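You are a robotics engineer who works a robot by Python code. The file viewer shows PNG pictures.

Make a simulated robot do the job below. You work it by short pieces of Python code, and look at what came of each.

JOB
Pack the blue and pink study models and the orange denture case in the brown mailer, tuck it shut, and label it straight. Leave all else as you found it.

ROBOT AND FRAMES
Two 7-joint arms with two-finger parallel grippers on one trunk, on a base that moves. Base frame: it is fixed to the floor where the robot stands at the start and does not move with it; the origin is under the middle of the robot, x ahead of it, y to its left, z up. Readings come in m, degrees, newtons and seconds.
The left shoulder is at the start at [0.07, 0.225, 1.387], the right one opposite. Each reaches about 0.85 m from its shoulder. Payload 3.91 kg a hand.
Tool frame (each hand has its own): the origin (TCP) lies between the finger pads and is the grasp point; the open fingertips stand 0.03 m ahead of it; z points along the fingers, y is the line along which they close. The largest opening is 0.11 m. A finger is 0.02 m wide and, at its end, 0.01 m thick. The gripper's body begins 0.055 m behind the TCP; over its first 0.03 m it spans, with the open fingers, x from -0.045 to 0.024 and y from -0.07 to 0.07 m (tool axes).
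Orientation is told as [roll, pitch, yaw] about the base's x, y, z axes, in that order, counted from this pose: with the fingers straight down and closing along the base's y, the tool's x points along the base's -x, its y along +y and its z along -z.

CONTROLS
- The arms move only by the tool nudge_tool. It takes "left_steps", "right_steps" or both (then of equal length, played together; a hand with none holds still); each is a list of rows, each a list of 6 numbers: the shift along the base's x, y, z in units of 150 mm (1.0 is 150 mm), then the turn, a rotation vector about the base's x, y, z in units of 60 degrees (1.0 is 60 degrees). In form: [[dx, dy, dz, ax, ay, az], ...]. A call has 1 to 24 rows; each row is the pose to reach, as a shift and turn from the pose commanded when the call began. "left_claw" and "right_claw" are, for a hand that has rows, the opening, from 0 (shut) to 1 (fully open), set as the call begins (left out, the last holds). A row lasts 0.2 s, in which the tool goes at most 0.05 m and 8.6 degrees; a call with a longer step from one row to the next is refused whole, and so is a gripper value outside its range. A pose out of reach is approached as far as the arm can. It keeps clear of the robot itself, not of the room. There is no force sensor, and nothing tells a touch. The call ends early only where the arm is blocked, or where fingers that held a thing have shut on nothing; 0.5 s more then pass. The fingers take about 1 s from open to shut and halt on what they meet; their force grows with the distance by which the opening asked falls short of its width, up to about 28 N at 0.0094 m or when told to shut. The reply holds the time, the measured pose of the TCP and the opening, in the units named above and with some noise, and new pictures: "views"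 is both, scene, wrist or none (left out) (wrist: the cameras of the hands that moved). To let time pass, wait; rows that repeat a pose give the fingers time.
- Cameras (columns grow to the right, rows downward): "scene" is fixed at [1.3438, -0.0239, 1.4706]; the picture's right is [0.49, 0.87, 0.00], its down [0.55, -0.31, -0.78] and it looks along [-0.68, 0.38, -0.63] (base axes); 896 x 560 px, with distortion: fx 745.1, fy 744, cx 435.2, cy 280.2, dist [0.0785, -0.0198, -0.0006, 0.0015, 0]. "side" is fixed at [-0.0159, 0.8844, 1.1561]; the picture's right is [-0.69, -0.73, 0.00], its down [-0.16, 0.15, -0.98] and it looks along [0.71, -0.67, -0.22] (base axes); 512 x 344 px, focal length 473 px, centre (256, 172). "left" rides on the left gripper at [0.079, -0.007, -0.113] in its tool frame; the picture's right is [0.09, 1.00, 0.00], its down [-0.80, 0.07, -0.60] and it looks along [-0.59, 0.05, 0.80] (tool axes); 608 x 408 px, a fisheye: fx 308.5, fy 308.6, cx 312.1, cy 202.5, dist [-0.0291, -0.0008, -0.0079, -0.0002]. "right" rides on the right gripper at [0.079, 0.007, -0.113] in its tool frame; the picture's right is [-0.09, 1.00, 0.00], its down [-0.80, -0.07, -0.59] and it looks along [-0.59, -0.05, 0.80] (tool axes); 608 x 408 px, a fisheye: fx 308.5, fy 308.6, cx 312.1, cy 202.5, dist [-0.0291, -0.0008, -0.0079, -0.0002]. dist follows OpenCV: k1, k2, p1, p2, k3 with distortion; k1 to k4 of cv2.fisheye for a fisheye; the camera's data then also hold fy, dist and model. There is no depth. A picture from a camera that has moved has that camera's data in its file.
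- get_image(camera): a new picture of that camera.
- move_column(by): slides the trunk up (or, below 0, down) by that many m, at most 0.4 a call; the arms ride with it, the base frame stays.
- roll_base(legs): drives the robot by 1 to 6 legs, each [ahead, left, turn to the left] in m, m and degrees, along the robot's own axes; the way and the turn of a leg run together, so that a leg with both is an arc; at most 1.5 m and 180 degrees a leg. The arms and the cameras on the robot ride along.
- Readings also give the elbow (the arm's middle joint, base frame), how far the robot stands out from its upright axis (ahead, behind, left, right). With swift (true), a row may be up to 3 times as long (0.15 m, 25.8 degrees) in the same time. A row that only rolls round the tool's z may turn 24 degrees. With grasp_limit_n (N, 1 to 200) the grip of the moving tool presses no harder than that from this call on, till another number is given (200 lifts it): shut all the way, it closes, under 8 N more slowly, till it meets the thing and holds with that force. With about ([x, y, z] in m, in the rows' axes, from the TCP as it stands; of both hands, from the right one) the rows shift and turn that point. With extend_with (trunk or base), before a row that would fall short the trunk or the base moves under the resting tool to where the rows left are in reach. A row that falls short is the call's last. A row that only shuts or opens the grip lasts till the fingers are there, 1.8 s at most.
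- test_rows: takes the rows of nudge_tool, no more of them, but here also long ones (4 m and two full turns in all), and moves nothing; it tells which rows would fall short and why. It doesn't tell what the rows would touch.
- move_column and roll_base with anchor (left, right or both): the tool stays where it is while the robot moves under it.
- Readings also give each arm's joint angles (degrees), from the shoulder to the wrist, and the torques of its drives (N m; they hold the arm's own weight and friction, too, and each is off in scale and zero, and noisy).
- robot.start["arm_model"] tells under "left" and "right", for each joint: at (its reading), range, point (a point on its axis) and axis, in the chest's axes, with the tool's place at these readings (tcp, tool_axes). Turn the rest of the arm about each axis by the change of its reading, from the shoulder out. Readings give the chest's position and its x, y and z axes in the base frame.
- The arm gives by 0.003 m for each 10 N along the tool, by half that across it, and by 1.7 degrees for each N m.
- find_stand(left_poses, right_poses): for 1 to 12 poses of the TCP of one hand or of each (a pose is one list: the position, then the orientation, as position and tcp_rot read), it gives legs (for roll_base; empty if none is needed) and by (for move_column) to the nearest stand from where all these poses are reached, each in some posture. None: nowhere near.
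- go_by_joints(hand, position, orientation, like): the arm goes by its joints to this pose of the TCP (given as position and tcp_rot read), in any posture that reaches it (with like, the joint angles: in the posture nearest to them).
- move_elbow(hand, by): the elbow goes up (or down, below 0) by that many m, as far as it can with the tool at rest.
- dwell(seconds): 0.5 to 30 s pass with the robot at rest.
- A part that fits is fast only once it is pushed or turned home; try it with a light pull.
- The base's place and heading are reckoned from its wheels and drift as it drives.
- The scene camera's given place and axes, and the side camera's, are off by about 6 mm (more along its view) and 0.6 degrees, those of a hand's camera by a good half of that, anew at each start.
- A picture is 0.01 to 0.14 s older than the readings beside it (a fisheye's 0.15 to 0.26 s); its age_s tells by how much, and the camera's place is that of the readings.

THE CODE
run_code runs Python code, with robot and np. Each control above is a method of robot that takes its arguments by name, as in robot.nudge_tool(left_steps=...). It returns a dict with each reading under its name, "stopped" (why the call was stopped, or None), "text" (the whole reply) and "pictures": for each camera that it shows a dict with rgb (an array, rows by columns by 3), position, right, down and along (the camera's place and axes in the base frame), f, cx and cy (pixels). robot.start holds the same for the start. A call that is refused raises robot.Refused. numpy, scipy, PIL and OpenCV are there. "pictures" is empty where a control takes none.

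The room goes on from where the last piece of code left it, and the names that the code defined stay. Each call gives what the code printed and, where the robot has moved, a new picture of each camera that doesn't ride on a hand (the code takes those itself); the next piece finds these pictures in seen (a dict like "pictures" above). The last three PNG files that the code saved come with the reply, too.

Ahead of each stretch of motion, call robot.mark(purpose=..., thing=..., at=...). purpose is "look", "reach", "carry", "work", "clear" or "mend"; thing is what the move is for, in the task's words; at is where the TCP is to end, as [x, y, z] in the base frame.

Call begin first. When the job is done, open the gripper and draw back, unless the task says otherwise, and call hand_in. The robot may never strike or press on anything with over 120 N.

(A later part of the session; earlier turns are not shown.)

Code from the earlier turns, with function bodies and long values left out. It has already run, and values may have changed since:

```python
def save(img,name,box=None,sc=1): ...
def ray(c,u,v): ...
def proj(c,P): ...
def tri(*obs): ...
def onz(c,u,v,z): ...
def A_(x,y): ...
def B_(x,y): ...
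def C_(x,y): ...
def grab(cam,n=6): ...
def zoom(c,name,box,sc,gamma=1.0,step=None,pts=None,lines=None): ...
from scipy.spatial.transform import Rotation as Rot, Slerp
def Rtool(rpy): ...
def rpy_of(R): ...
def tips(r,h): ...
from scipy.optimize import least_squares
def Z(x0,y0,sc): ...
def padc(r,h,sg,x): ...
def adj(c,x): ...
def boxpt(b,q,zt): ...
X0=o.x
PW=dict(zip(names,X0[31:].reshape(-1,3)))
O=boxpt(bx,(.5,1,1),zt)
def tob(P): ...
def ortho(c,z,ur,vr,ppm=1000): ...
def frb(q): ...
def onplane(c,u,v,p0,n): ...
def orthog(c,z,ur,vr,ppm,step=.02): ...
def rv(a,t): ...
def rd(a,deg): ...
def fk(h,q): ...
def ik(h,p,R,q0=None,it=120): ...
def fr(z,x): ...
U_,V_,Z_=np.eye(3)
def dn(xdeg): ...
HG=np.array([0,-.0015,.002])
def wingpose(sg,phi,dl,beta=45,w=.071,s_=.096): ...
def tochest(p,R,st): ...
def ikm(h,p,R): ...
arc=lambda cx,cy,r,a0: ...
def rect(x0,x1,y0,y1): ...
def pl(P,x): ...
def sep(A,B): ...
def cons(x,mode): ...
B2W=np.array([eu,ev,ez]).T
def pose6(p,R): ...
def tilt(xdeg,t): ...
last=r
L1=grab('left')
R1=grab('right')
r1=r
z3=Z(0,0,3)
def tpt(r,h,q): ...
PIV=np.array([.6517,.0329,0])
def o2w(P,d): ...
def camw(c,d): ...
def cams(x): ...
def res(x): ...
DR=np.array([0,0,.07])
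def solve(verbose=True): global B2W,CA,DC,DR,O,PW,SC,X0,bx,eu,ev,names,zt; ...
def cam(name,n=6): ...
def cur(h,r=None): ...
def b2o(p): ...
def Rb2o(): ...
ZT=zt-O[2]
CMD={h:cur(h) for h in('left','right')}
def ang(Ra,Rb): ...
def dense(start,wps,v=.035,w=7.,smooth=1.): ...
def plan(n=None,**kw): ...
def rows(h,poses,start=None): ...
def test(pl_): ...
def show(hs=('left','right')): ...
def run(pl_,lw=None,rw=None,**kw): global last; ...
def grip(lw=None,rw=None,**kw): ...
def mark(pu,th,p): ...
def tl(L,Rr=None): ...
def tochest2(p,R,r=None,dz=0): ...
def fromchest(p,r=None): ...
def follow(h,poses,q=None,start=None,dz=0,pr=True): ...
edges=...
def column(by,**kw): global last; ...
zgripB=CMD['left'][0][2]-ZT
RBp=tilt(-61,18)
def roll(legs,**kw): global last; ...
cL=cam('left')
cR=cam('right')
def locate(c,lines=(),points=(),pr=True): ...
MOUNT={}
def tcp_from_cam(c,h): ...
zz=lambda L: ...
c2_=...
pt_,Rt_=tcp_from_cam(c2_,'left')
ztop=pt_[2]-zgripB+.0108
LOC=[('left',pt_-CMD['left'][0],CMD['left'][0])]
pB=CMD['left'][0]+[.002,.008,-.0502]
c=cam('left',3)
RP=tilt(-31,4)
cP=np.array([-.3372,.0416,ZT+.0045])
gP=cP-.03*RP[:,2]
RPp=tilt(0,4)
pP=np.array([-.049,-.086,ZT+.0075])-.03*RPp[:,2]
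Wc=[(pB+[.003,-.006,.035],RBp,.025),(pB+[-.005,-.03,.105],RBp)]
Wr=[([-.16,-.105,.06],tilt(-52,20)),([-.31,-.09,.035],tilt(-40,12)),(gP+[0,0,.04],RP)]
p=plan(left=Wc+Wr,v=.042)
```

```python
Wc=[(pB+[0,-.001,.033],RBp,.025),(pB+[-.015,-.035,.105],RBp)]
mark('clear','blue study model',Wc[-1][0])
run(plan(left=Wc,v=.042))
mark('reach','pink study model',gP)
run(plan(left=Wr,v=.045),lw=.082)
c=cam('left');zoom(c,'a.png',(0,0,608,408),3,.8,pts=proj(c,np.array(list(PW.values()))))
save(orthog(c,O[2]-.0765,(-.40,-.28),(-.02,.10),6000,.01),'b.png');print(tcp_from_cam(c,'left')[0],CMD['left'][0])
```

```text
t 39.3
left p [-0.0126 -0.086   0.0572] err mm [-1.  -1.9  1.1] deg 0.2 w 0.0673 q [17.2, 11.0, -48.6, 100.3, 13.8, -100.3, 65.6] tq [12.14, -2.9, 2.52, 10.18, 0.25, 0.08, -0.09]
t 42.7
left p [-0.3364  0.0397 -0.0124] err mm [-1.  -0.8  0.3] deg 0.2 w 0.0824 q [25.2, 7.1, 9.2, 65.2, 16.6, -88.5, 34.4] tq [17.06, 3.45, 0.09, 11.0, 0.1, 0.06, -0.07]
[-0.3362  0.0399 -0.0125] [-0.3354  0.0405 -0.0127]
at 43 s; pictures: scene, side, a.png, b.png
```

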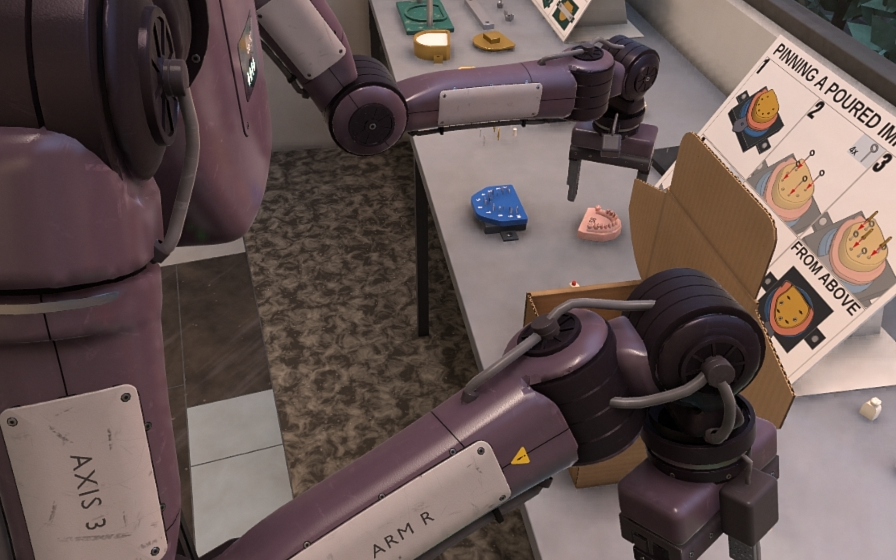

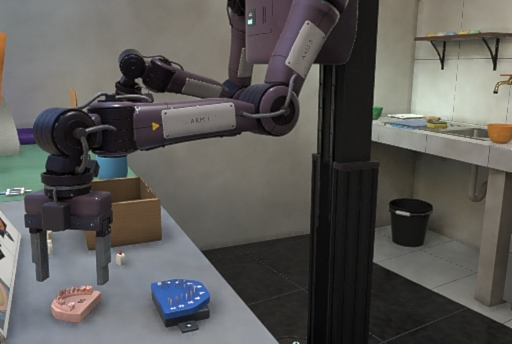

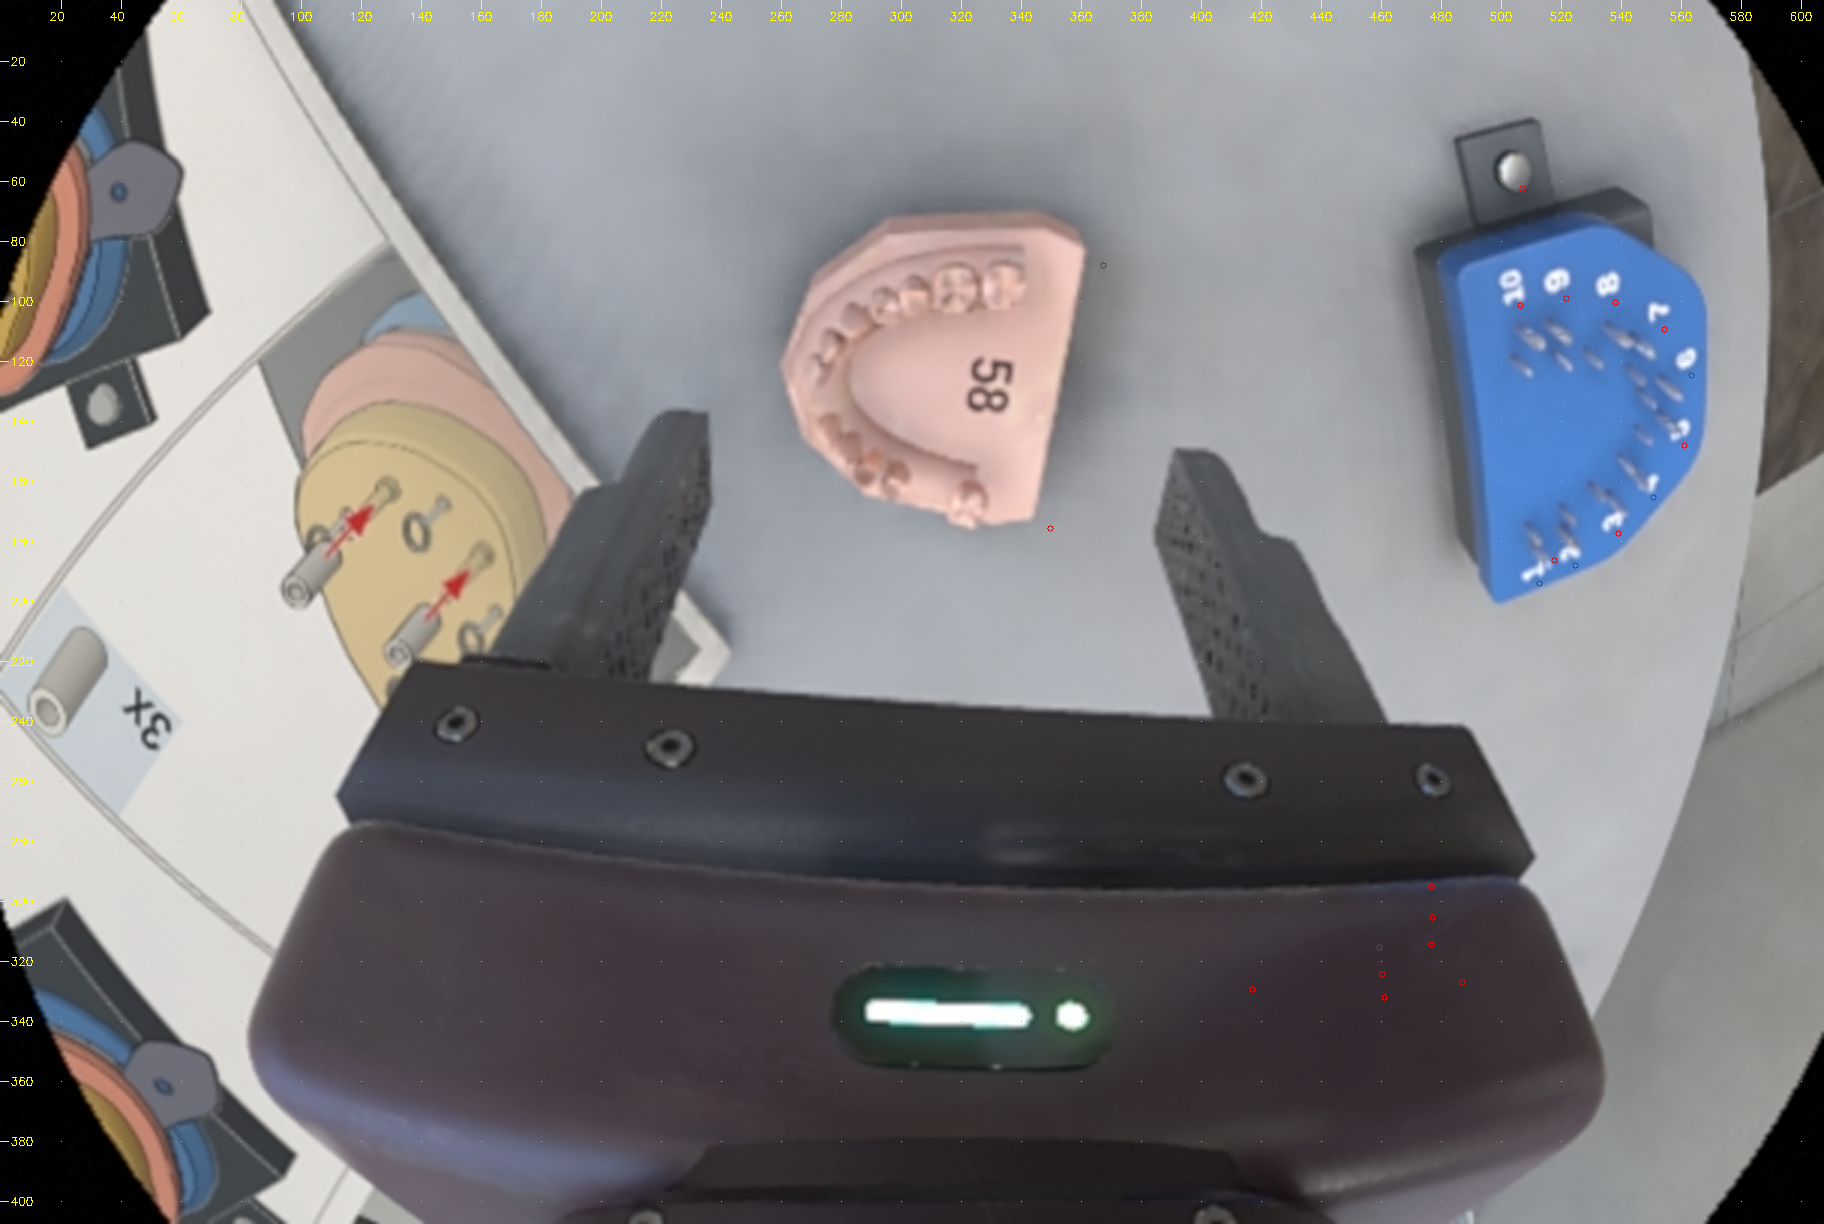

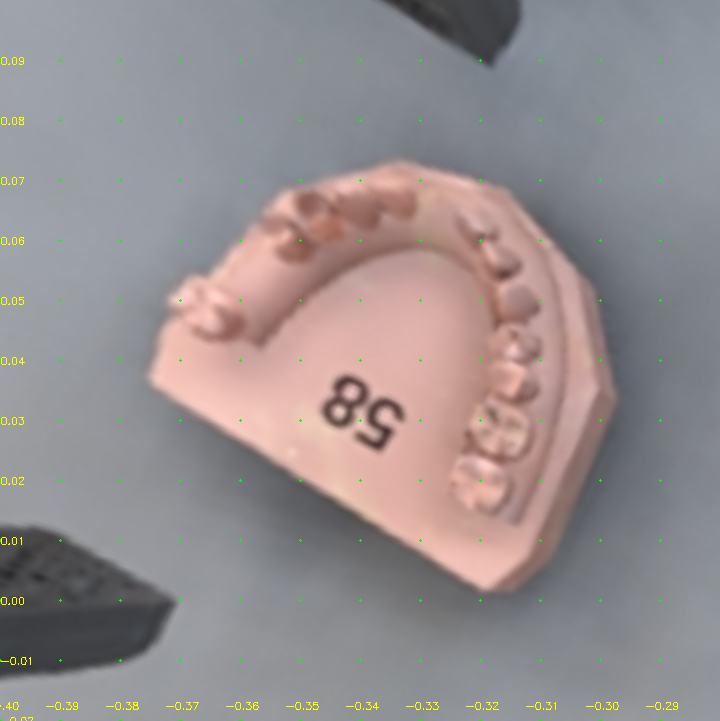

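```python
cS=cam('scene');cD=cam('side');Lpink=c
def fing(h,pose=None,w=None):
    p,R=pose or CMD[h];w=(last[h+'_gripper_width'] if w is None else w)/2;E=[]
    for sg in(1,-1):
        E.append(np.array([p+R@np.array(q) for q in[(.01,sg*w,-.04),(.01,sg*w,.03),(-.01,sg*w,.03),(-.01,sg*w,-.04)]]))
    return E
ln=lambda c_,E:[proj(c_,frb(e)) for e in E]
a=zoom(cS,None,(555,140,665,215),8,.7,lines=ln(cS,fing('left')));b=zoom(cD,None,(20,220,130,295),8,.7,lines=ln(cD,fing('left')))
save(np.hstack([a,b]),'a.png')
c2_=locate(c,points=[(tob(PW[n]),z3(*p)) for n,p in dict(n10=(1511,287),n9=(1557,281),n8=(1608,284),n7=(1658,311),n6=(1686,358),n5=(1680,430),n4=(1648,482),n3=(1613,521),n2=(1570,553),n1=(1533,573),screwR=(1514,171),pR=(1085,250),pL=(1034,518)).items()])
pt_,Rt_=tcp_from_cam(c2_,'left');print(pt_-CMD['left'][0]);LOC.append(('left',pt_-CMD['left'][0],CMD['left'][0]))
```

```text
shift [-0.0045 -0.0019 -0.0007] [-0.1545  0.1113 -0.1835] res [-0.2  0.1  0.  -0.1 -0.3  0.1 -0.   0.4  0.2  0.6 -0.1  0.2  0.3  0.6  0.3 -0.2 -0.  -0.   0.5 -0.4 -0.7 -0.3 -0.1 -0.2  0.3 -0.3]
[-0.0054 -0.0026 -0.0004]
at 43 s; pictures: a.png
```

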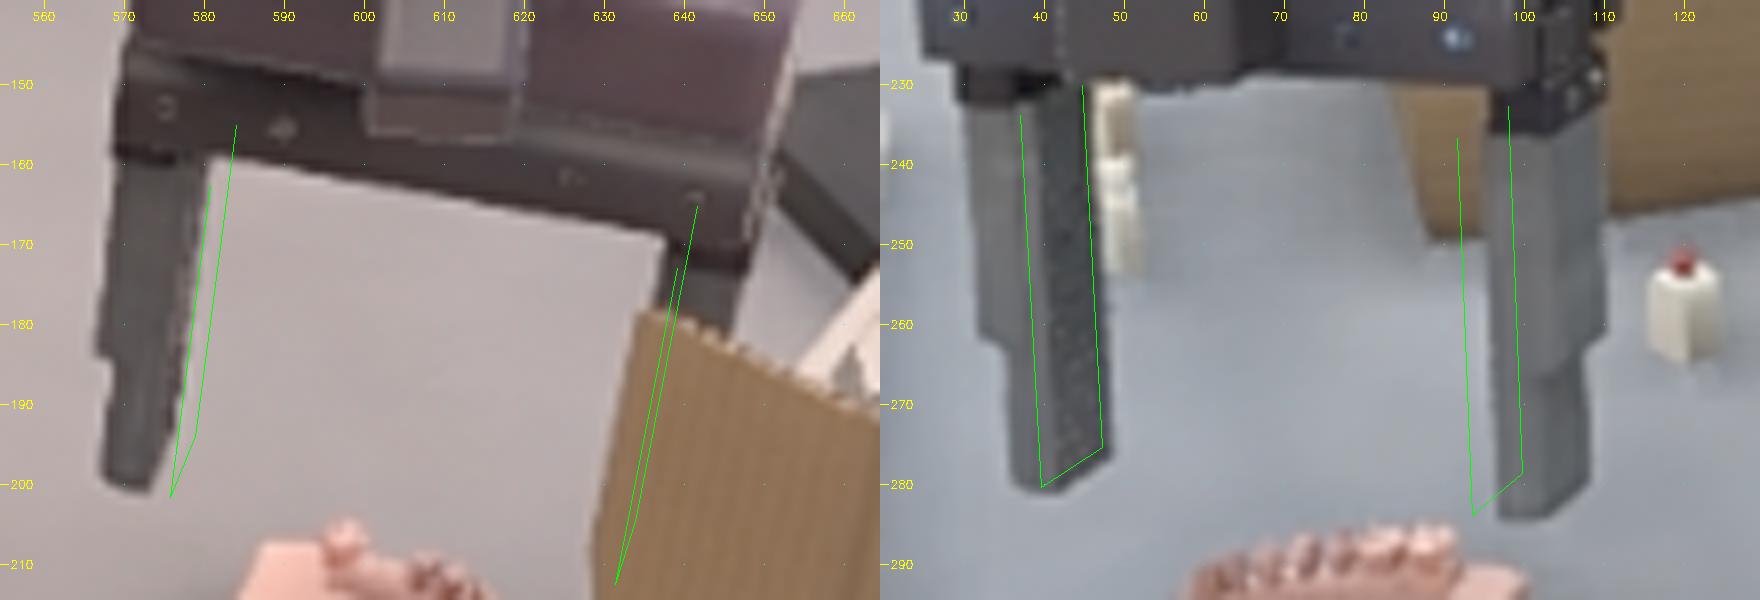

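```python
def redrift(shift,deg,about):
    global DR
    old={h:(b2o(CMD[h][0]),Rb2o()@CMD[h][1]) for h in CMD}
    pv=tob(o2w(PIV,DR));about=np.array(about,float);pv2=rd(Z_,deg)@(pv-about)+about+shift
    d=frb(pv2)-PIV;DR=np.array([d[0],d[1],DR[2]+np.radians(deg)])
    for h in CMD: CMD[h]=(tob(o2w(old[h][0],DR)),Rb2o().T@old[h][1])
p_before=CMD['left'][0].copy()
redrift(np.array([-.003,.0003,0]),.4,[0,-.056,0]);CMD['left']=(CMD['left'][0]+[-.0008,-.0002,0],CMD['left'][1]);print(CMD['left'][0]-p_before)
RP=tilt(-31.4,4);cP=np.array([-.3358,.042,ZT+.005]);gP=cP-.03*RP[:,2]
RPp=tilt(2,4);pP=np.array([-.0495,-.086,ZT+.008])-.03*RPp[:,2]
mark('reach','pink study model',gP)
run(plan(left=[(gP,RP,.022)]));grip(lw=0,grasp_limit_n=15)
W=[(gP+[0,-.003,.025],RP,.025),([-.315,-.085,.04],tilt(-20,8)),([-.17,-.10,.062],tilt(-10,8)),(pP+[0,-.003,.105],RPp),(pP+[0,0,.05],RPp,.028)]
p=plan(left=W,v=.042);rr=test(p)
if 'every row' in rr['text'] and .055<last['left_gripper_width']<.062:
    mark('carry','pink study model',pP);run(p)
    c=cam('left');zoom(c,'a.png',(0,0,608,408),3,.7,lines=ln(c,edges()))
```

```text
[-0.0045 -0.0022  0.    ]
t 43.8
left p [-0.3347  0.0402 -0.0532] err mm [-0.7 -0.7 -1. ] deg 0.5 w 0.0824 q [26.9, 5.9, 10.3, 56.8, 15.5, -81.4, 34.6] tq [17.13, 2.92, 0.21, 11.14, 0.0, 0.1, -0.1]
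t 45.6
left p [-0.3343  0.0404 -0.0528] err mm [-0.2 -0.5 -0.6] deg 0.5 w 0.0583 q [26.8, 5.8, 10.5, 57.1, 15.2, -81.3, 34.2] tq [17.2, 3.57, 0.12, 11.17, 0.05, 0.14, -0.09]
{'left': 15} every row is in reach
t 49.6
left p [-0.0466 -0.0857  0.0021] err mm [0.8 0.2 1.3] deg 0.2 w 0.0583 q [13.1, 2.5, -36.4, 88.0, 34.7, -101.5, 95.7] tq [12.61, -3.76, 1.25, 10.92, 0.02, 0.01, -0.09]
at 50 s; pictures: scene, side, a.png
```

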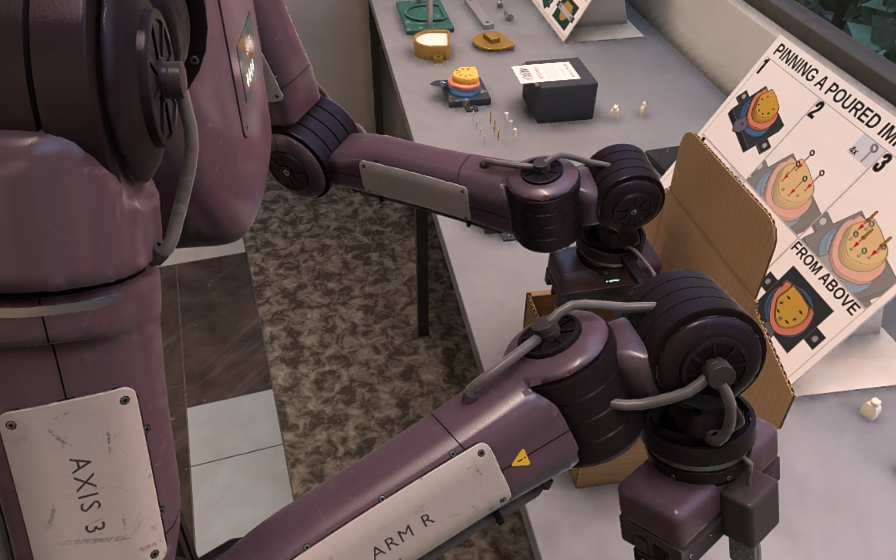

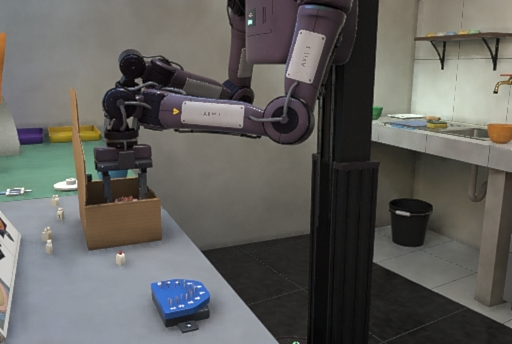

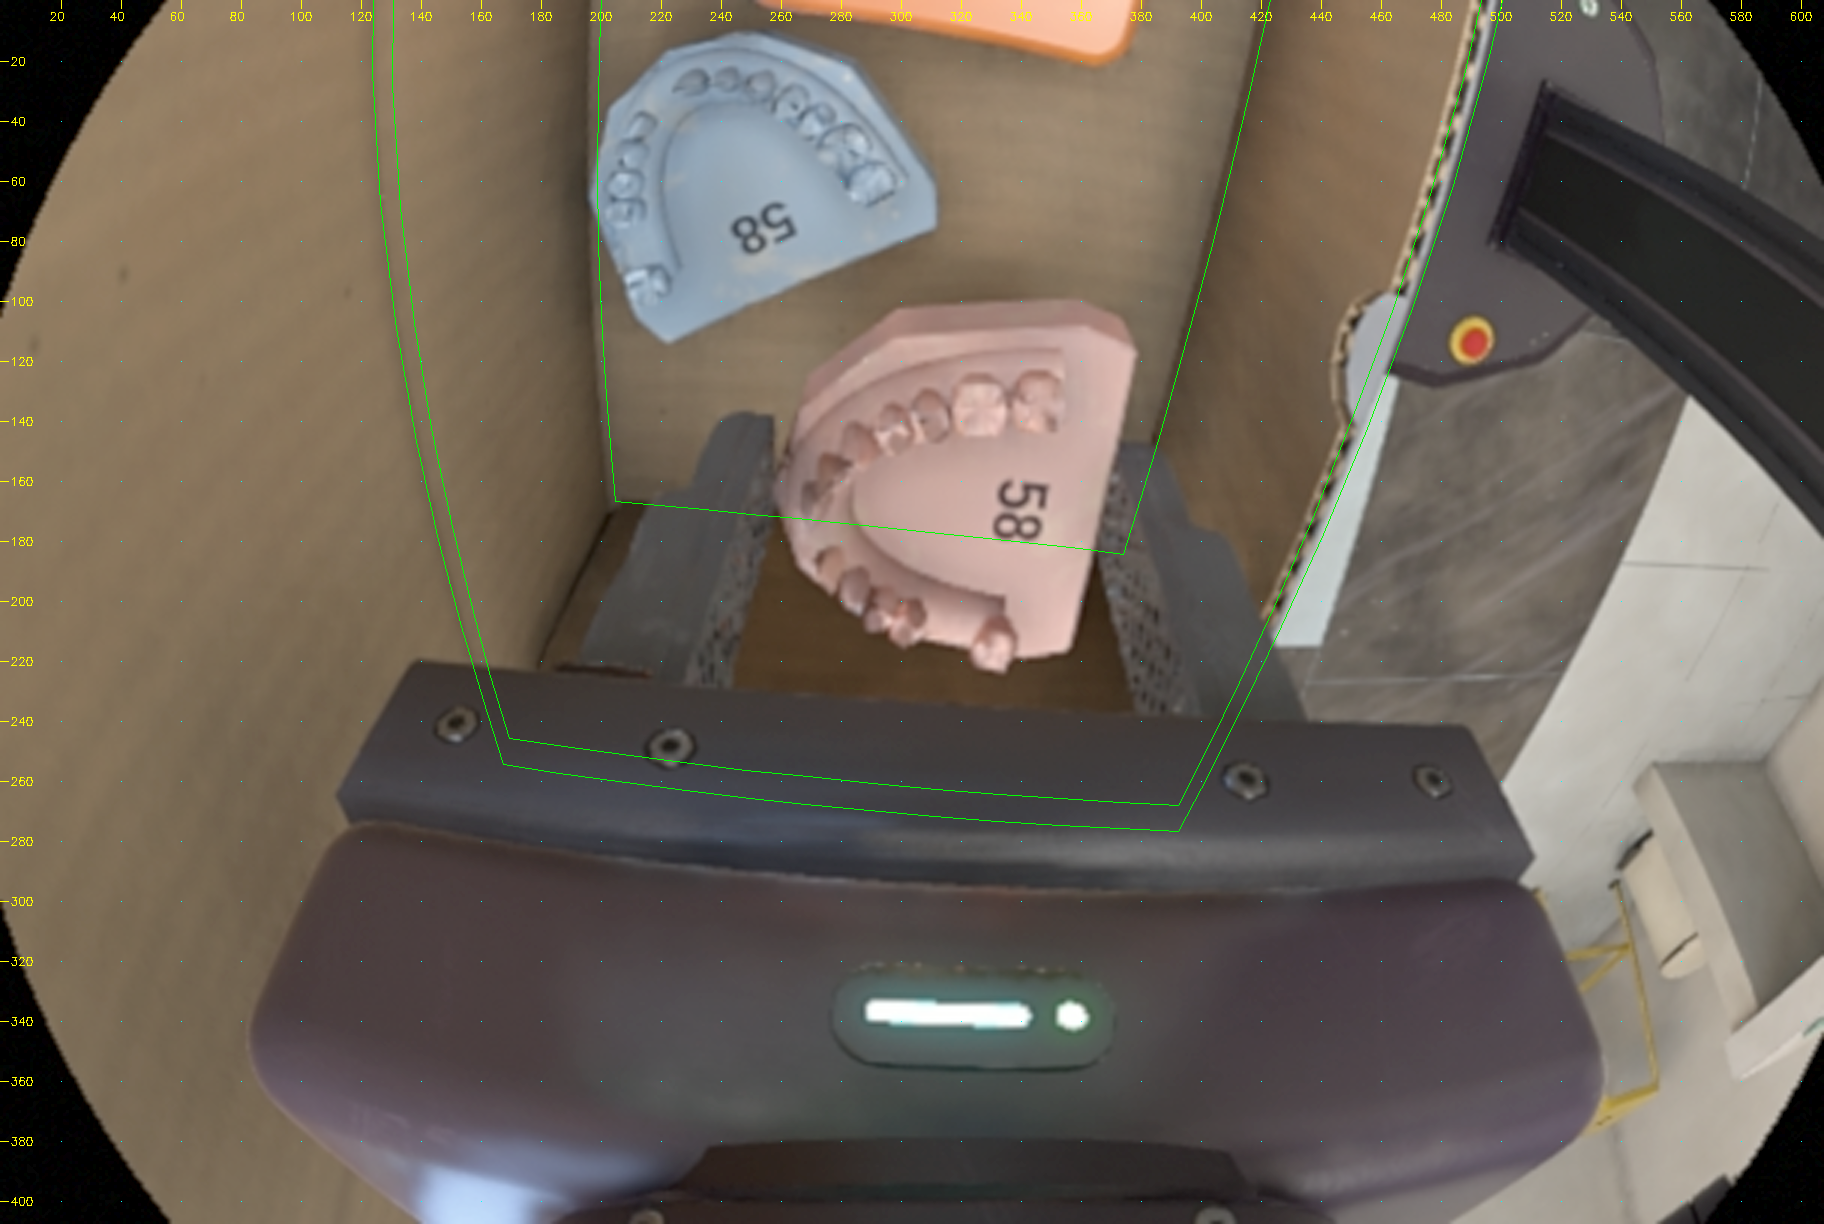

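```python
c2_=locate(c,[([0,-.141,0],U_,zz([(1470,0),(1436,140),(1394,285),(1339,430),(1261,615)])),([0,-.0032,-.084],U_,zz([(590,30),(589,130),(597,350),(610,500)])),([-.0995,0,-.084],V_,zz([(615,508),(640,511)])),([0,-.141,-.084],U_,zz([(1262,10),(1215,220),(1160,410)]))])
pt_,Rt_=tcp_from_cam(c2_,'left');print(pt_-CMD['left'][0]);LOC.append(('left',pt_-CMD['left'][0],CMD['left'][0]))
ztop=pt_[2]-(gP[2]-ZT)+.012
A=orthog(c2_,O[2]-.084+.011,(-.11,.04),(-.145,0),5000,.01);B=orthog(c2_,O[2]+ztop,(-.11,.04),(-.145,0),5000,.01)
save(np.hstack([A,B]),'a.png')
```

```text
shift [ 0.0021 -0.0018 -0.0003] [ 0.0788  0.0193 -0.1037] res [-0.6 -0.1  0.8 -0.1 -0.5 -0.4 -0.2  0.1  0.3  0.1 -0.2  0.3  0.9 -0.4]
[ 0.0034 -0.0013  0.0002]
at 50 s; pictures: a.png
```

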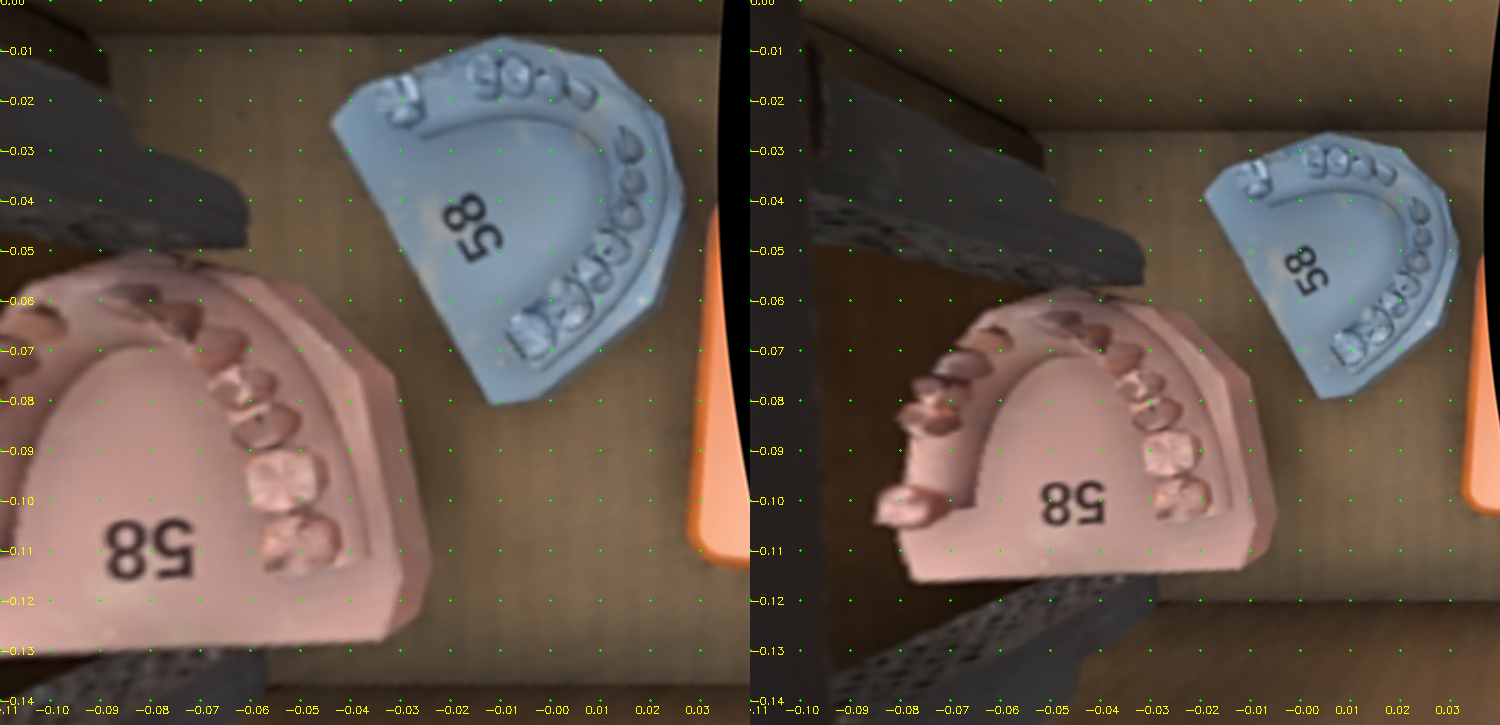

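```python
pP=CMD['left'][0]+[-.005,0,-.0505]
mark('carry','pink study model',pP)
run(plan(left=[(pP+[0,0,.025],RPp,.022),(pP,RPp,.02)]))
mark('clear','pink study model',pP+[0,-.005,.105])
grip(lw=.067)
c=cam('left',3);zoom(c,'a.png',(0,0,608,408),2,.7,lines=ln(c,edges()));print(tcp_from_cam(c,'left')[0]-CMD['left'][0])
print(tob(o2w(last['chest position'],DR)))
```

```text
t 51.0
left p [-0.0517 -0.0858 -0.0501] err mm [ 0.7  0.1 -0.4] deg 0.2 w 0.0583 q [10.4, -1.1, -32.2, 80.4, 33.8, -92.3, 92.9] tq [12.97, -4.49, 0.47, 10.25, -0.01, 0.09, -0.06]
t 51.9
left p [-0.0517 -0.0854 -0.05  ] err mm [ 0.7  0.5 -0.3] deg 0.2 w 0.0675 q [10.5, -1.2, -32.2, 80.2, 33.8, -92.3, 92.9] tq [12.8, -4.04, 0.24, 10.61, 0.17, -0.07, -0.06]
[ 0.0009 -0.0011 -0.0007]
[ 0.0003 -0.5458  0.4509]
at 52 s; pictures: scene, side, a.png
```

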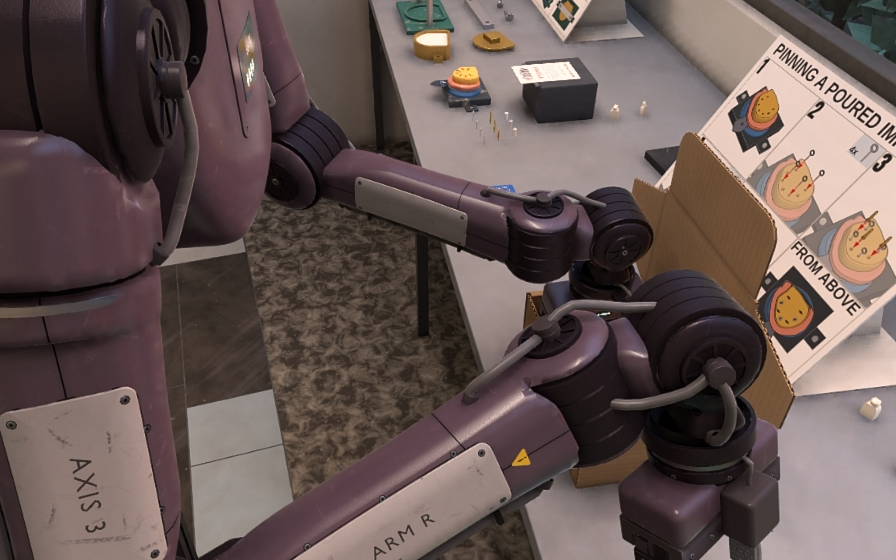

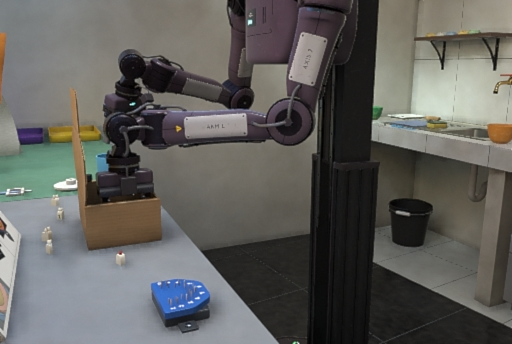

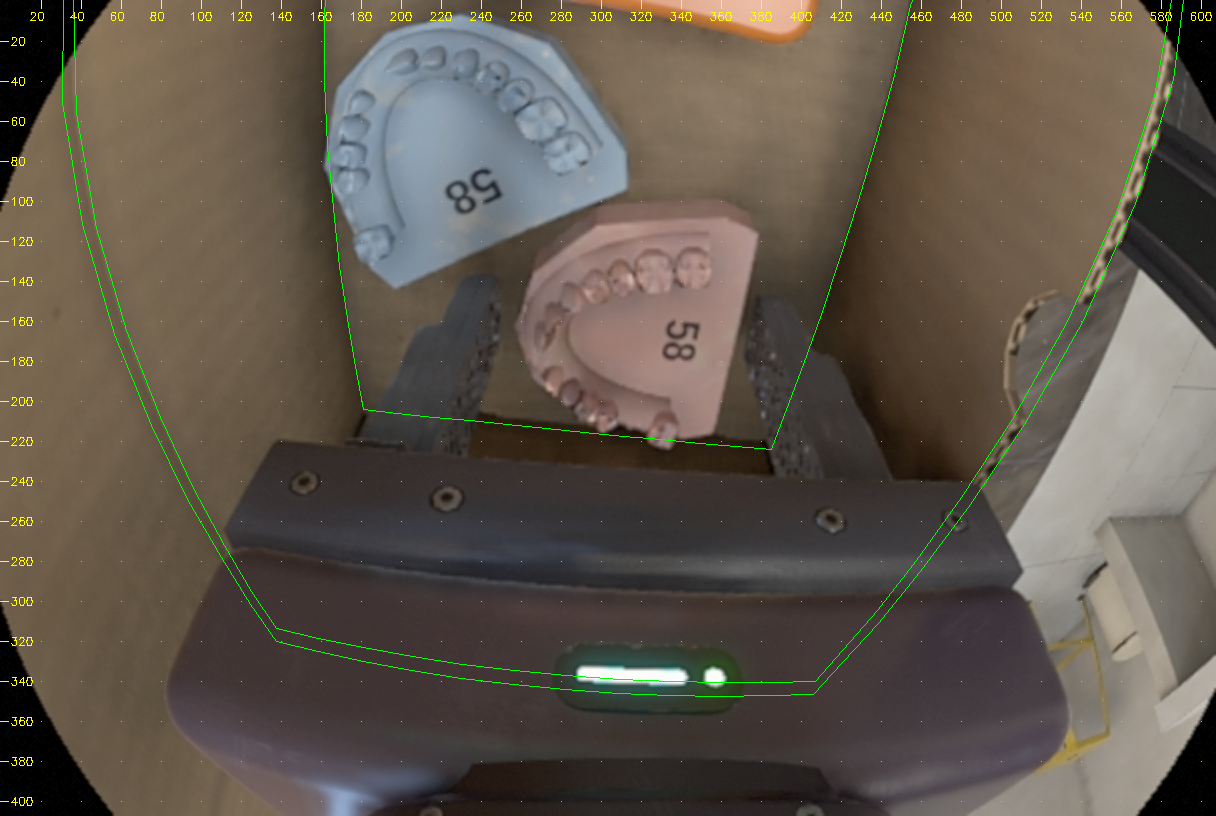

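```python
def wp_(sg,phi,dl,beta,tip,back=0):
    b=np.radians(beta);w=tip[0]+(.03+back)*np.sin(b);s_=tip[1]+(.03+back)*np.cos(b)
    return wingpose(sg,phi,dl,beta,w,s_)
for beta,tip in((30,(.063,.076)),(38,(.057,.075)),(45,(.052,.075))):
    print('=== beta',beta)
    for h,sg in(('left',-1),('right',1)):
        mid=wp_(sg,90,0,beta,tip)[1];m2=wp_(sg,45,0,beta,tip)[1]
        pre=[(pP+[0,-.005,.105],RPp),([-.15,-.1,.09],mid),([-.21,-.06,.12],m2)] if sg<0 else [([.27,-.1,.1],mid),([.24,-.05,.12],m2)]
        W=pre+[wp_(sg,0,0,beta,tip,.055),wp_(sg,0,0,beta,tip)]+[wp_(sg,f_,0,beta,tip) for f_ in(23,46,69,92)]+[wp_(sg,92,d,beta,tip) for d in(21,42)]
        test({h:W});follow(h,W)
```

```text
=== beta 30
{'left': 11} left hand would fall short: row 4, 5, 6, 8, 9, 10, 11 (row 4: the arm would meet the robot's body; short by 0.056 m and 271.0 degrees; another posture of the arm reaches the last pose; with extend_with the robot looks for a place from which the rows are in reach)
   [-0.052 -0.091  0.055] [  16.    6.  -38.   96.   35. -111.   97.] e 0.0000 elbow [-0.24 -0.37  0.17]
   [-0.15 -0.1   0.09] [-12.  18. -17. 125.  -0. -80.  27.] e 0.0000 elbow [-0.31 -0.51  0.17]
   [-0.21 -0.06  0.12] [   7.  -23.   21.  116.   18. -101.  -82.] e 0.0000 elbow [-0.11 -0.42  0.18]
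   [-0.202 -0.002  0.15 ] [  67.  -23.  145.   96.  -84. -115.   31.] e 0.1303 elbow [-0.15 -0.41  0.17]
   [-0.175 -0.002  0.102] [  27.  -18.   28.   88.    5. -114. -110.] e 0.0000 elbow [-0.13 -0.33  0.2 ]
   [-0.169 -0.032  0.102] [  15.  -23.   23.  104.   12. -106.  -96.] e 0.0000 elbow [-0.11 -0.39  0.19]
   [-0.151 -0.058  0.102] [  1. -22.   9. 115.  27. -94. -80.] e 0.0000 elbow [-0.11 -0.45  0.17]
   [-0.125 -0.074  0.102] [ -7.  -8. -13. 120.  43. -82. -53.] e 0.0000 elbow [-0.17 -0.49  0.16]
   [-0.094 -0.079  0.102] [ 14.  21. -52. 114.  73. -89. -14.] e 0.0000 elbow [-0.31 -0.38  0.18]
   [-0.094 -0.11   0.067] [-13.  19. -45. 119.  54. -46.  -2.] e 0.0000 elbow [-0.31 -0.51  0.17]
   [-0.094 -0.126  0.024] [-17.  22. -50. 104.  55. -11.  13.] e 0.0000 elbow [-0.32 -0.53  0.18]
{'right': 10} right hand would fall short: row 2, 3, 4, 5, 6, 7 (row 2: the arm would meet the robot's body; short by 0.061 m and 45.0 degrees; another posture of the arm reaches the last pose; with extend_with the robot looks for a place from which the rows are in reach)
   [ 0.27 -0.1   0.1 ] [-11.  -9.   9. 124.  -8. -82.  -7.] e 0.0000 elbow [ 0.19 -0.53  0.16]
   [ 0.24 -0.05  0.12] [  12.  -23.   22.  110.   11. -101.  -79.] e 0.0000 elbow [ 0.12 -0.41  0.18]
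   [ 0.202 -0.002  0.15 ] [  45.  -23.   77.   87.  -84. -115.  -36.] e 0.0353 elbow [ 0.13 -0.34  0.21]
   [ 0.175 -0.002  0.102] [  29.  -22.   27.   83.   -5. -112. -101.] e 0.0000 elbow [ 0.14 -0.33  0.21]
   [ 0.169 -0.032  0.102] [  16.  -23.   15.   99.   15. -104.  -96.] e 0.0000 elbow [ 0.12 -0.39  0.19]
   [ 0.151 -0.058  0.102] [  2. -21.   2. 110.  28. -93. -79.] e 0.0000 elbow [ 0.12 -0.45  0.17]
   [ 0.125 -0.074  0.102] [ -3.  -8. -20. 115.  45. -82. -53.] e 0.0000 elbow [ 0.18 -0.49  0.15]
   [ 0.094 -0.079  0.102] [ 18.  15. -55. 109.  76. -88. -20.] e 0.0000 elbow [ 0.29 -0.39  0.17]
   [ 0.094 -0.11   0.067] [-11.  13. -46. 115.  51. -45.  -6.] e 0.0000 elbow [ 0.28 -0.54  0.16]
   [ 0.094 -0.126  0.024] [-15.  18. -50. 102.  49. -10.   9.] e 0.0000 elbow [ 0.3  -0.56  0.17]
=== beta 38
{'left': 11} left hand would fall short: row 4, 6, 7, 8, 9, 11 (row 4: joint 5, 7 at its end (1 is at the shoulder); short by 0.047 m and 240.0 degrees; another posture of the arm reaches the last pose; with extend_with the robot looks for a place from which the rows are in reach)
   [-0.052 -0.091  0.055] [  16.    6.  -38.   96.   35. -111.   97.] e 0.0000 elbow [-0.24 -0.37  0.17]
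   [-0.15 -0.1   0.09] [-10.  36. -27. 127.   1. -71.  45.] e 0.0000 elbow [-0.39 -0.49  0.2 ]
   [-0.21 -0.06  0.12] [  3.  30.  10. 110. -84. -34.  51.] e 0.0002 elbow [-0.37 -0.43  0.19]
   [-0.206 -0.002  0.142] [ 53.  49. -47.  74. -84.  10.  18.] e 0.0000 elbow [-0.43 -0.28  0.34]
   [-0.172 -0.002  0.099] [ 50.  44. -49.  72. -78.   7.  18.] e 0.0000 elbow [-0.41 -0.28  0.32]
   [-0.166 -0.031  0.099] [ 32.  55. -39.  97. -62.  -4.  46.] e 0.0000 elbow [-0.45 -0.35  0.3 ]
   [-0.149 -0.056  0.099] [ 20.  58. -36. 113. -50. -24.  68.] e 0.0000 elbow [-0.46 -0.38  0.3 ]
   [-0.124 -0.072  0.099] [ 17.  51. -38. 121. -45. -50.  85.] e 0.0000 elbow [-0.44 -0.39  0.27]
   [-0.094 -0.077  0.099] [ 17.  37. -42. 119. -42. -78.  98.] e 0.0000 elbow [-0.38 -0.37  0.22]
   [-0.094 -0.107  0.065] [  86.   26. -147.  119.   19.  -84.  123.] e 0.0001 elbow [-0.33 -0.19  0.42]
   [-0.094 -0.122  0.023] [  73.   10. -147.  102.  -23. -107.  172.] e 0.0121 elbow [-0.24 -0.19  0.35]
{'right': 10} right hand would fall short: row 10 (row 10: joint 3, 7 at its end (1 is at the shoulder); short by 0.012 m and 5.0 degrees; another posture of the arm reaches the last pose; with extend_with the robot looks for a place from which the rows are in reach)
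   [ 0.27 -0.1   0.1 ] [-16.  -9.  12. 125. -20. -70.   2.] e 0.0000 elbow [ 0.19 -0.55  0.16]
   [ 0.24 -0.05  0.12] [ 20. -23.  45.  98. -84. -83.  -4.] e 0.0523 elbow [ 0.13 -0.38  0.19]
   [ 0.206 -0.002  0.142] [  42.  -23.   64.   65.  -41. -115.  -83.] e 0.3995 elbow [ 0.14 -0.26  0.28]
   [ 0.172 -0.002  0.099] [  32.  -23.   32.   80.    4. -113. -112.] e 0.0000 elbow [ 0.13 -0.32  0.22]
   [ 0.166 -0.031  0.099] [  18.  -23.   16.   96.   44. -106. -123.] e 0.0000 elbow [ 0.12 -0.38  0.19]
   [ 0.149 -0.056  0.099] [  12.  -23.    3.  104.   84.  -95. -133.] e 0.0069 elbow [ 0.12 -0.41  0.18]
   [ 0.124 -0.072  0.099] [-11.  -5.  -7. 118. -17. -71.  -2.] e 0.0000 elbow [ 0.2  -0.52  0.15]
   [ 0.094 -0.077  0.099] [ 13.  26. -53. 115.  31. -78.  26.] e 0.0000 elbow [ 0.35 -0.42  0.18]
   [ 0.094 -0.107  0.065] [ 26.  34. -91. 110.  70. -54.  25.] e 0.0000 elbow [ 0.38 -0.38  0.22]
   [ 0.094 -0.122  0.023] [ 21.  26. -99.  90.  83. -26.  32.] e 0.0000 elbow [ 0.35 -0.4   0.19]
=== beta 45
{'left': 11} left hand would fall short: row 4, 6, 7, 8, 9 (row 4: joint 5, 7 at its end (1 is at the shoulder); short by 0.045 m and 238.0 degrees; another posture of the arm reaches the last pose; with extend_with the robot looks for a place from which the rows are in reach)
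   [-0.052 -0.091  0.055] [  16.    6.  -38.   96.   35. -111.   97.] e 0.0000 elbow [-0.24 -0.37  0.17]
   [-0.15 -0.1   0.09] [ 14.  58. -60. 127.  12. -66.  66.] e 0.0000 elbow [-0.46 -0.4   0.29]
   [-0.21 -0.06  0.12] [ 16.  76. -38. 116. -32.  -7.  66.] e 0.0000 elbow [-0.51 -0.42  0.38]
   [-0.209 -0.002  0.135] [ 55.  51. -54.  72. -78.  21.  16.] e 0.0000 elbow [-0.44 -0.29  0.35]
   [-0.17  -0.002  0.096] [ 51.  47. -55.  71. -72.  18.  17.] e 0.0000 elbow [-0.42 -0.28  0.33]
   [-0.164 -0.03   0.096] [ 31.  59. -43.  98. -52.   4.  44.] e 0.0000 elbow [-0.46 -0.36  0.32]
   [-0.148 -0.054  0.096] [ 18.  63. -40. 115. -35. -19.  63.] e 0.0000 elbow [-0.48 -0.4   0.31]
   [-0.123 -0.07   0.096] [ 13.  56. -44. 122. -21. -48.  71.] e 0.0000 elbow [-0.46 -0.4   0.28]
   [-0.094 -0.075  0.096] [ 27.  46. -69. 121.  13. -75.  67.] e 0.0000 elbow [-0.42 -0.35  0.26]
   [-0.094 -0.104  0.064] [  87.   19. -147.  116.   -8.  -90.  153.] e 0.0005 elbow [-0.29 -0.18  0.42]
   [-0.094 -0.119  0.023] [  70.    7. -147.   97.  -23. -112.  172.] e 0.0205 elbow [-0.23 -0.19  0.33]
{'right': 10} every row is in reach
   [ 0.27 -0.1   0.1 ] [-22.   7.   8. 126. -22. -57.  20.] e 0.0000 elbow [ 0.26 -0.58  0.17]
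   [ 0.24 -0.05  0.12] [  8.  22.  12. 102. -84. -34.  38.] e 0.0002 elbow [ 0.35 -0.44  0.18]
   [ 0.209 -0.002  0.135] [ 58.  39. -51.  62. -84.  15.  11.] e 0.0000 elbow [ 0.42 -0.29  0.33]
   [ 0.17  -0.002  0.096] [ 54.  35. -52.  61. -79.  12.  12.] e 0.0000 elbow [ 0.4  -0.28  0.31]
   [ 0.164 -0.03   0.096] [ 34.  46. -40.  92. -61.  -2.  39.] e 0.0000 elbow [ 0.44 -0.37  0.28]
   [ 0.148 -0.054  0.096] [ 19.  49. -36. 110. -45. -23.  57.] e 0.0000 elbow [ 0.45 -0.42  0.26]
   [ 0.123 -0.07   0.096] [ 13.  44. -41. 118. -26. -50.  63.] e 0.0000 elbow [ 0.43 -0.44  0.23]
   [ 0.094 -0.075  0.096] [ 28.  38. -70. 116.  14. -74.  60.] e 0.0000 elbow [ 0.41 -0.38  0.24]
   [ 0.094 -0.104  0.064] [  71.   17. -147.  104.   84.  -78.   61.] e 0.0100 elbow [ 0.32 -0.23  0.34]
   [ 0.094 -0.119  0.023] [  55.   12. -147.   76.   84.  -63.   68.] e 0.0787 elbow [ 0.29 -0.26  0.27]
at 52 s; pictures: scene, side
```

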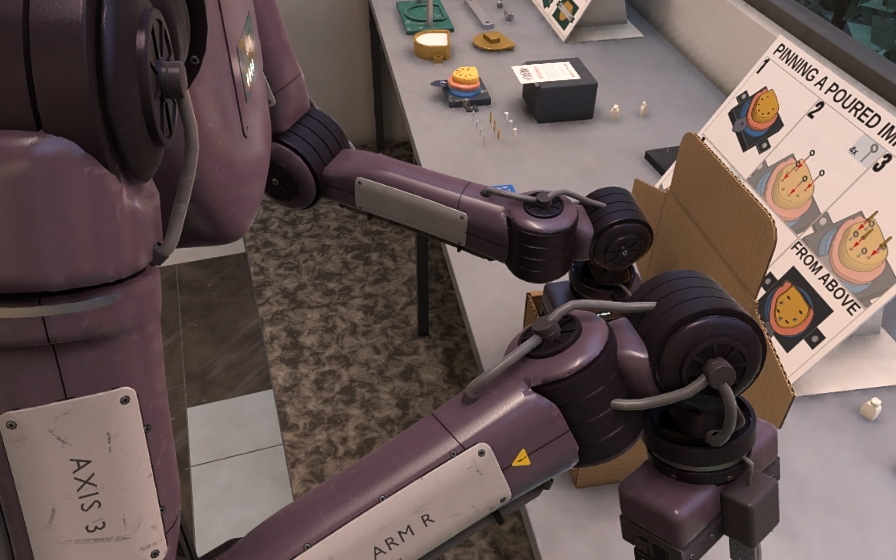

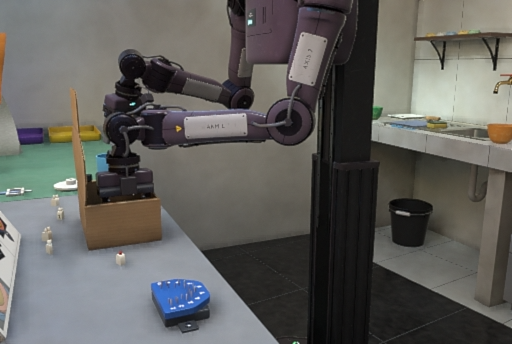

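```python
CMD['left']=(CMD['left'][0]+[.0008,-.0002,0],CMD['left'][1]);pP=CMD['left'][0].copy()
beta,tip=45,(.052,.076)
Wc=[(pP+[0,0,.03],RPp,.025),(pP+[-.003,-.006,.08],RPp),(pP+[-.02,-.014,.115],rd(U_,10)@tilt(-12,4))]
p=plan(left=Wc);rr=test(p)
if 'every row' in rr['text']:
    mark('clear','pink study model',Wc[-1][0]);run(p)
def appr(sg):
    mid=wp_(sg,80,0,beta,tip)[1];m2=wp_(sg,45,0,beta,tip)[1]
    return ([([-.17,-.1,.10],mid),([-.215,-.06,.125],m2)] if sg<0 else [([.25,-.11,.11],mid),([.225,-.06,.125],m2)])+[wp_(sg,0,0,beta,tip,.06)]
def fold(sg): return [wp_(sg,0,0,beta,tip)]+[wp_(sg,f_,0,beta,tip) for f_ in(23,46,69,92)]+[wp_(sg,92,d,beta,tip) for d in(14,28,42)]
test(dict(left=appr(-1)+fold(-1),right=appr(1)+fold(1)))
p=plan(left=appr(-1),right=appr(1),w=8.2,v=.04);test(p);
```

```text
{'left': 8} every row is in reach
t 53.7
left p [-0.0733 -0.0993  0.0656] err mm [-1.7  0.8  0.3] deg 0.2 w 0.0675 q [9.9, 14.1, -40.4, 108.0, 32.5, -102.9, 89.8] tq [11.04, -1.66, 2.27, 9.89, 0.1, 0.33, -0.08]
{'left': 11, 'right': 11} every row is in reach
{'left': 23, 'right': 23} every row is in reach
at 54 s; pictures: scene, side
```

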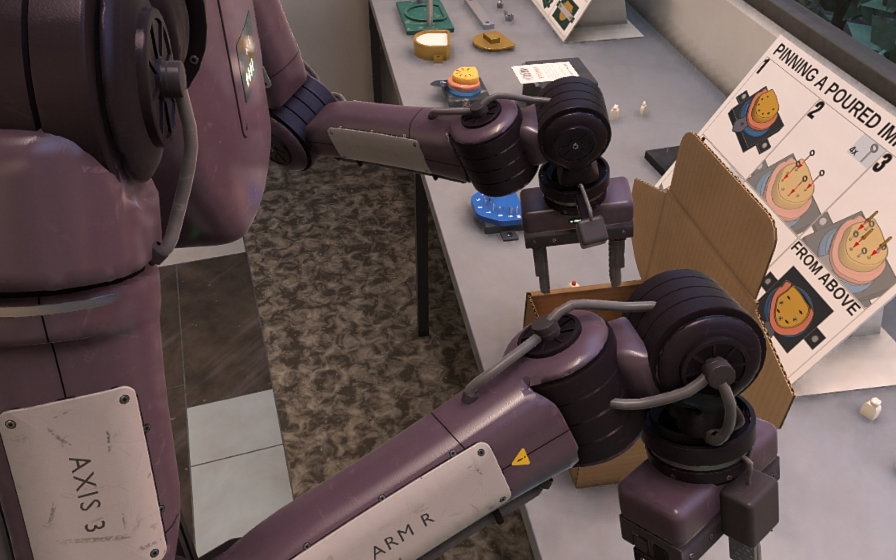

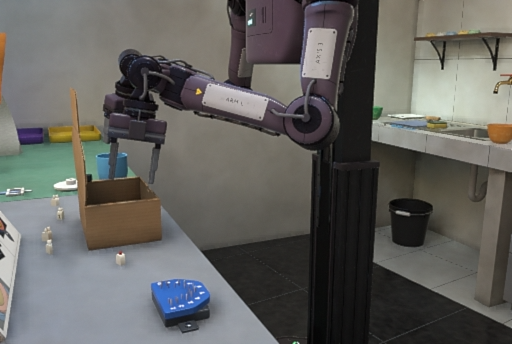

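```python
mark('reach','side flaps of the brown mailer',wp_(-1,0,0,beta,tip)[0])
run(p,lw=.028,rw=.028)
WING=np.array([(0,.004),(.0175,.006),(.033,.014),(.049,.0265),(.065,.0435),(.079,.0625),(.079,.1035),(0,.132)])
def lidE(phi=(0,0),dl=0,psi=0,off=np.zeros(3)):
    E=[];Q=rd(U_,dl)
    for sg,f_ in zip((-1,1),phi):
        P=np.c_[sg*WING[:,0],0*WING[:,0],WING[:,1]-.002]@rd(Z_,-sg*f_).T+[sg*.097,0,0];E.append(P)
    E.append(np.array([(-.097,0,0),(-.097,0,.137),(.097,0,.137),(.097,0,0),(-.097,0,0)]))
    fl=np.array([(.093,0)]+arc(.066,.052,.027,0)+arc(-.066,.052,.027,90)+[(-.093,0)])
    E.append(np.c_[fl[:,0],0*fl[:,0],fl[:,1]]@rd(U_,psi).T+[0,0,.137])
    return [np.concatenate([np.linspace(a,b,6) for a,b in zip(e[:-1],e[1:])])@Q.T+HG+off for e in E]
def views(E,n=4,fi=True):
    global cL,cR,cS,cD
    cL=cam('left',n);cR=cam('right',n);cS=cam('scene',n);cD=cam('side',n)
    Fg=fing('left')+fing('right') if fi else []
    save(np.vstack([zoom(c_,None,(0,0,608,300),3,.7,lines=ln(c_,E)) for c_ in(cL,cR)]),'a.png')
    zoom(cS,'b.png',(490,100,896,500),3,.7,lines=ln(cS,E+Fg));zoom(cD,'c.png',(20,60,240,270),6,.7,lines=ln(cD,E+Fg))
views(lidE()+edges()[:1]);print(tcp_from_cam(cL,'left')[0]-CMD['left'][0],tcp_from_cam(cR,'right')[0]-CMD['right'][0])
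```

```text
t 60.5
left p [-0.2117  0.0001  0.1388] err mm [ 0.9  1.6 -0.8] deg 0.2 w 0.0279 q [50.4, 50.3, -45.3, 72.3, -81.9, 16.8, 14.6] tq [17.14, 5.6, 5.82, 4.55, 0.46, 0.78, -0.05]
right p [ 0.2141 -0.0001  0.1391] err mm [ 1.5  1.4 -0.5] deg 0.1 w 0.0279 q [59.4, 42.3, -55.6, 65.1, -81.5, 18.4, 12.8] tq [16.14, 3.56, 8.08, 4.05, 0.35, 0.64, -0.04]
[ 0.0014  0.0003 -0.0014] [ 0.0005  0.0008 -0.0016]
at 60 s; pictures: scene, side, a.png, b.png, c.png
```

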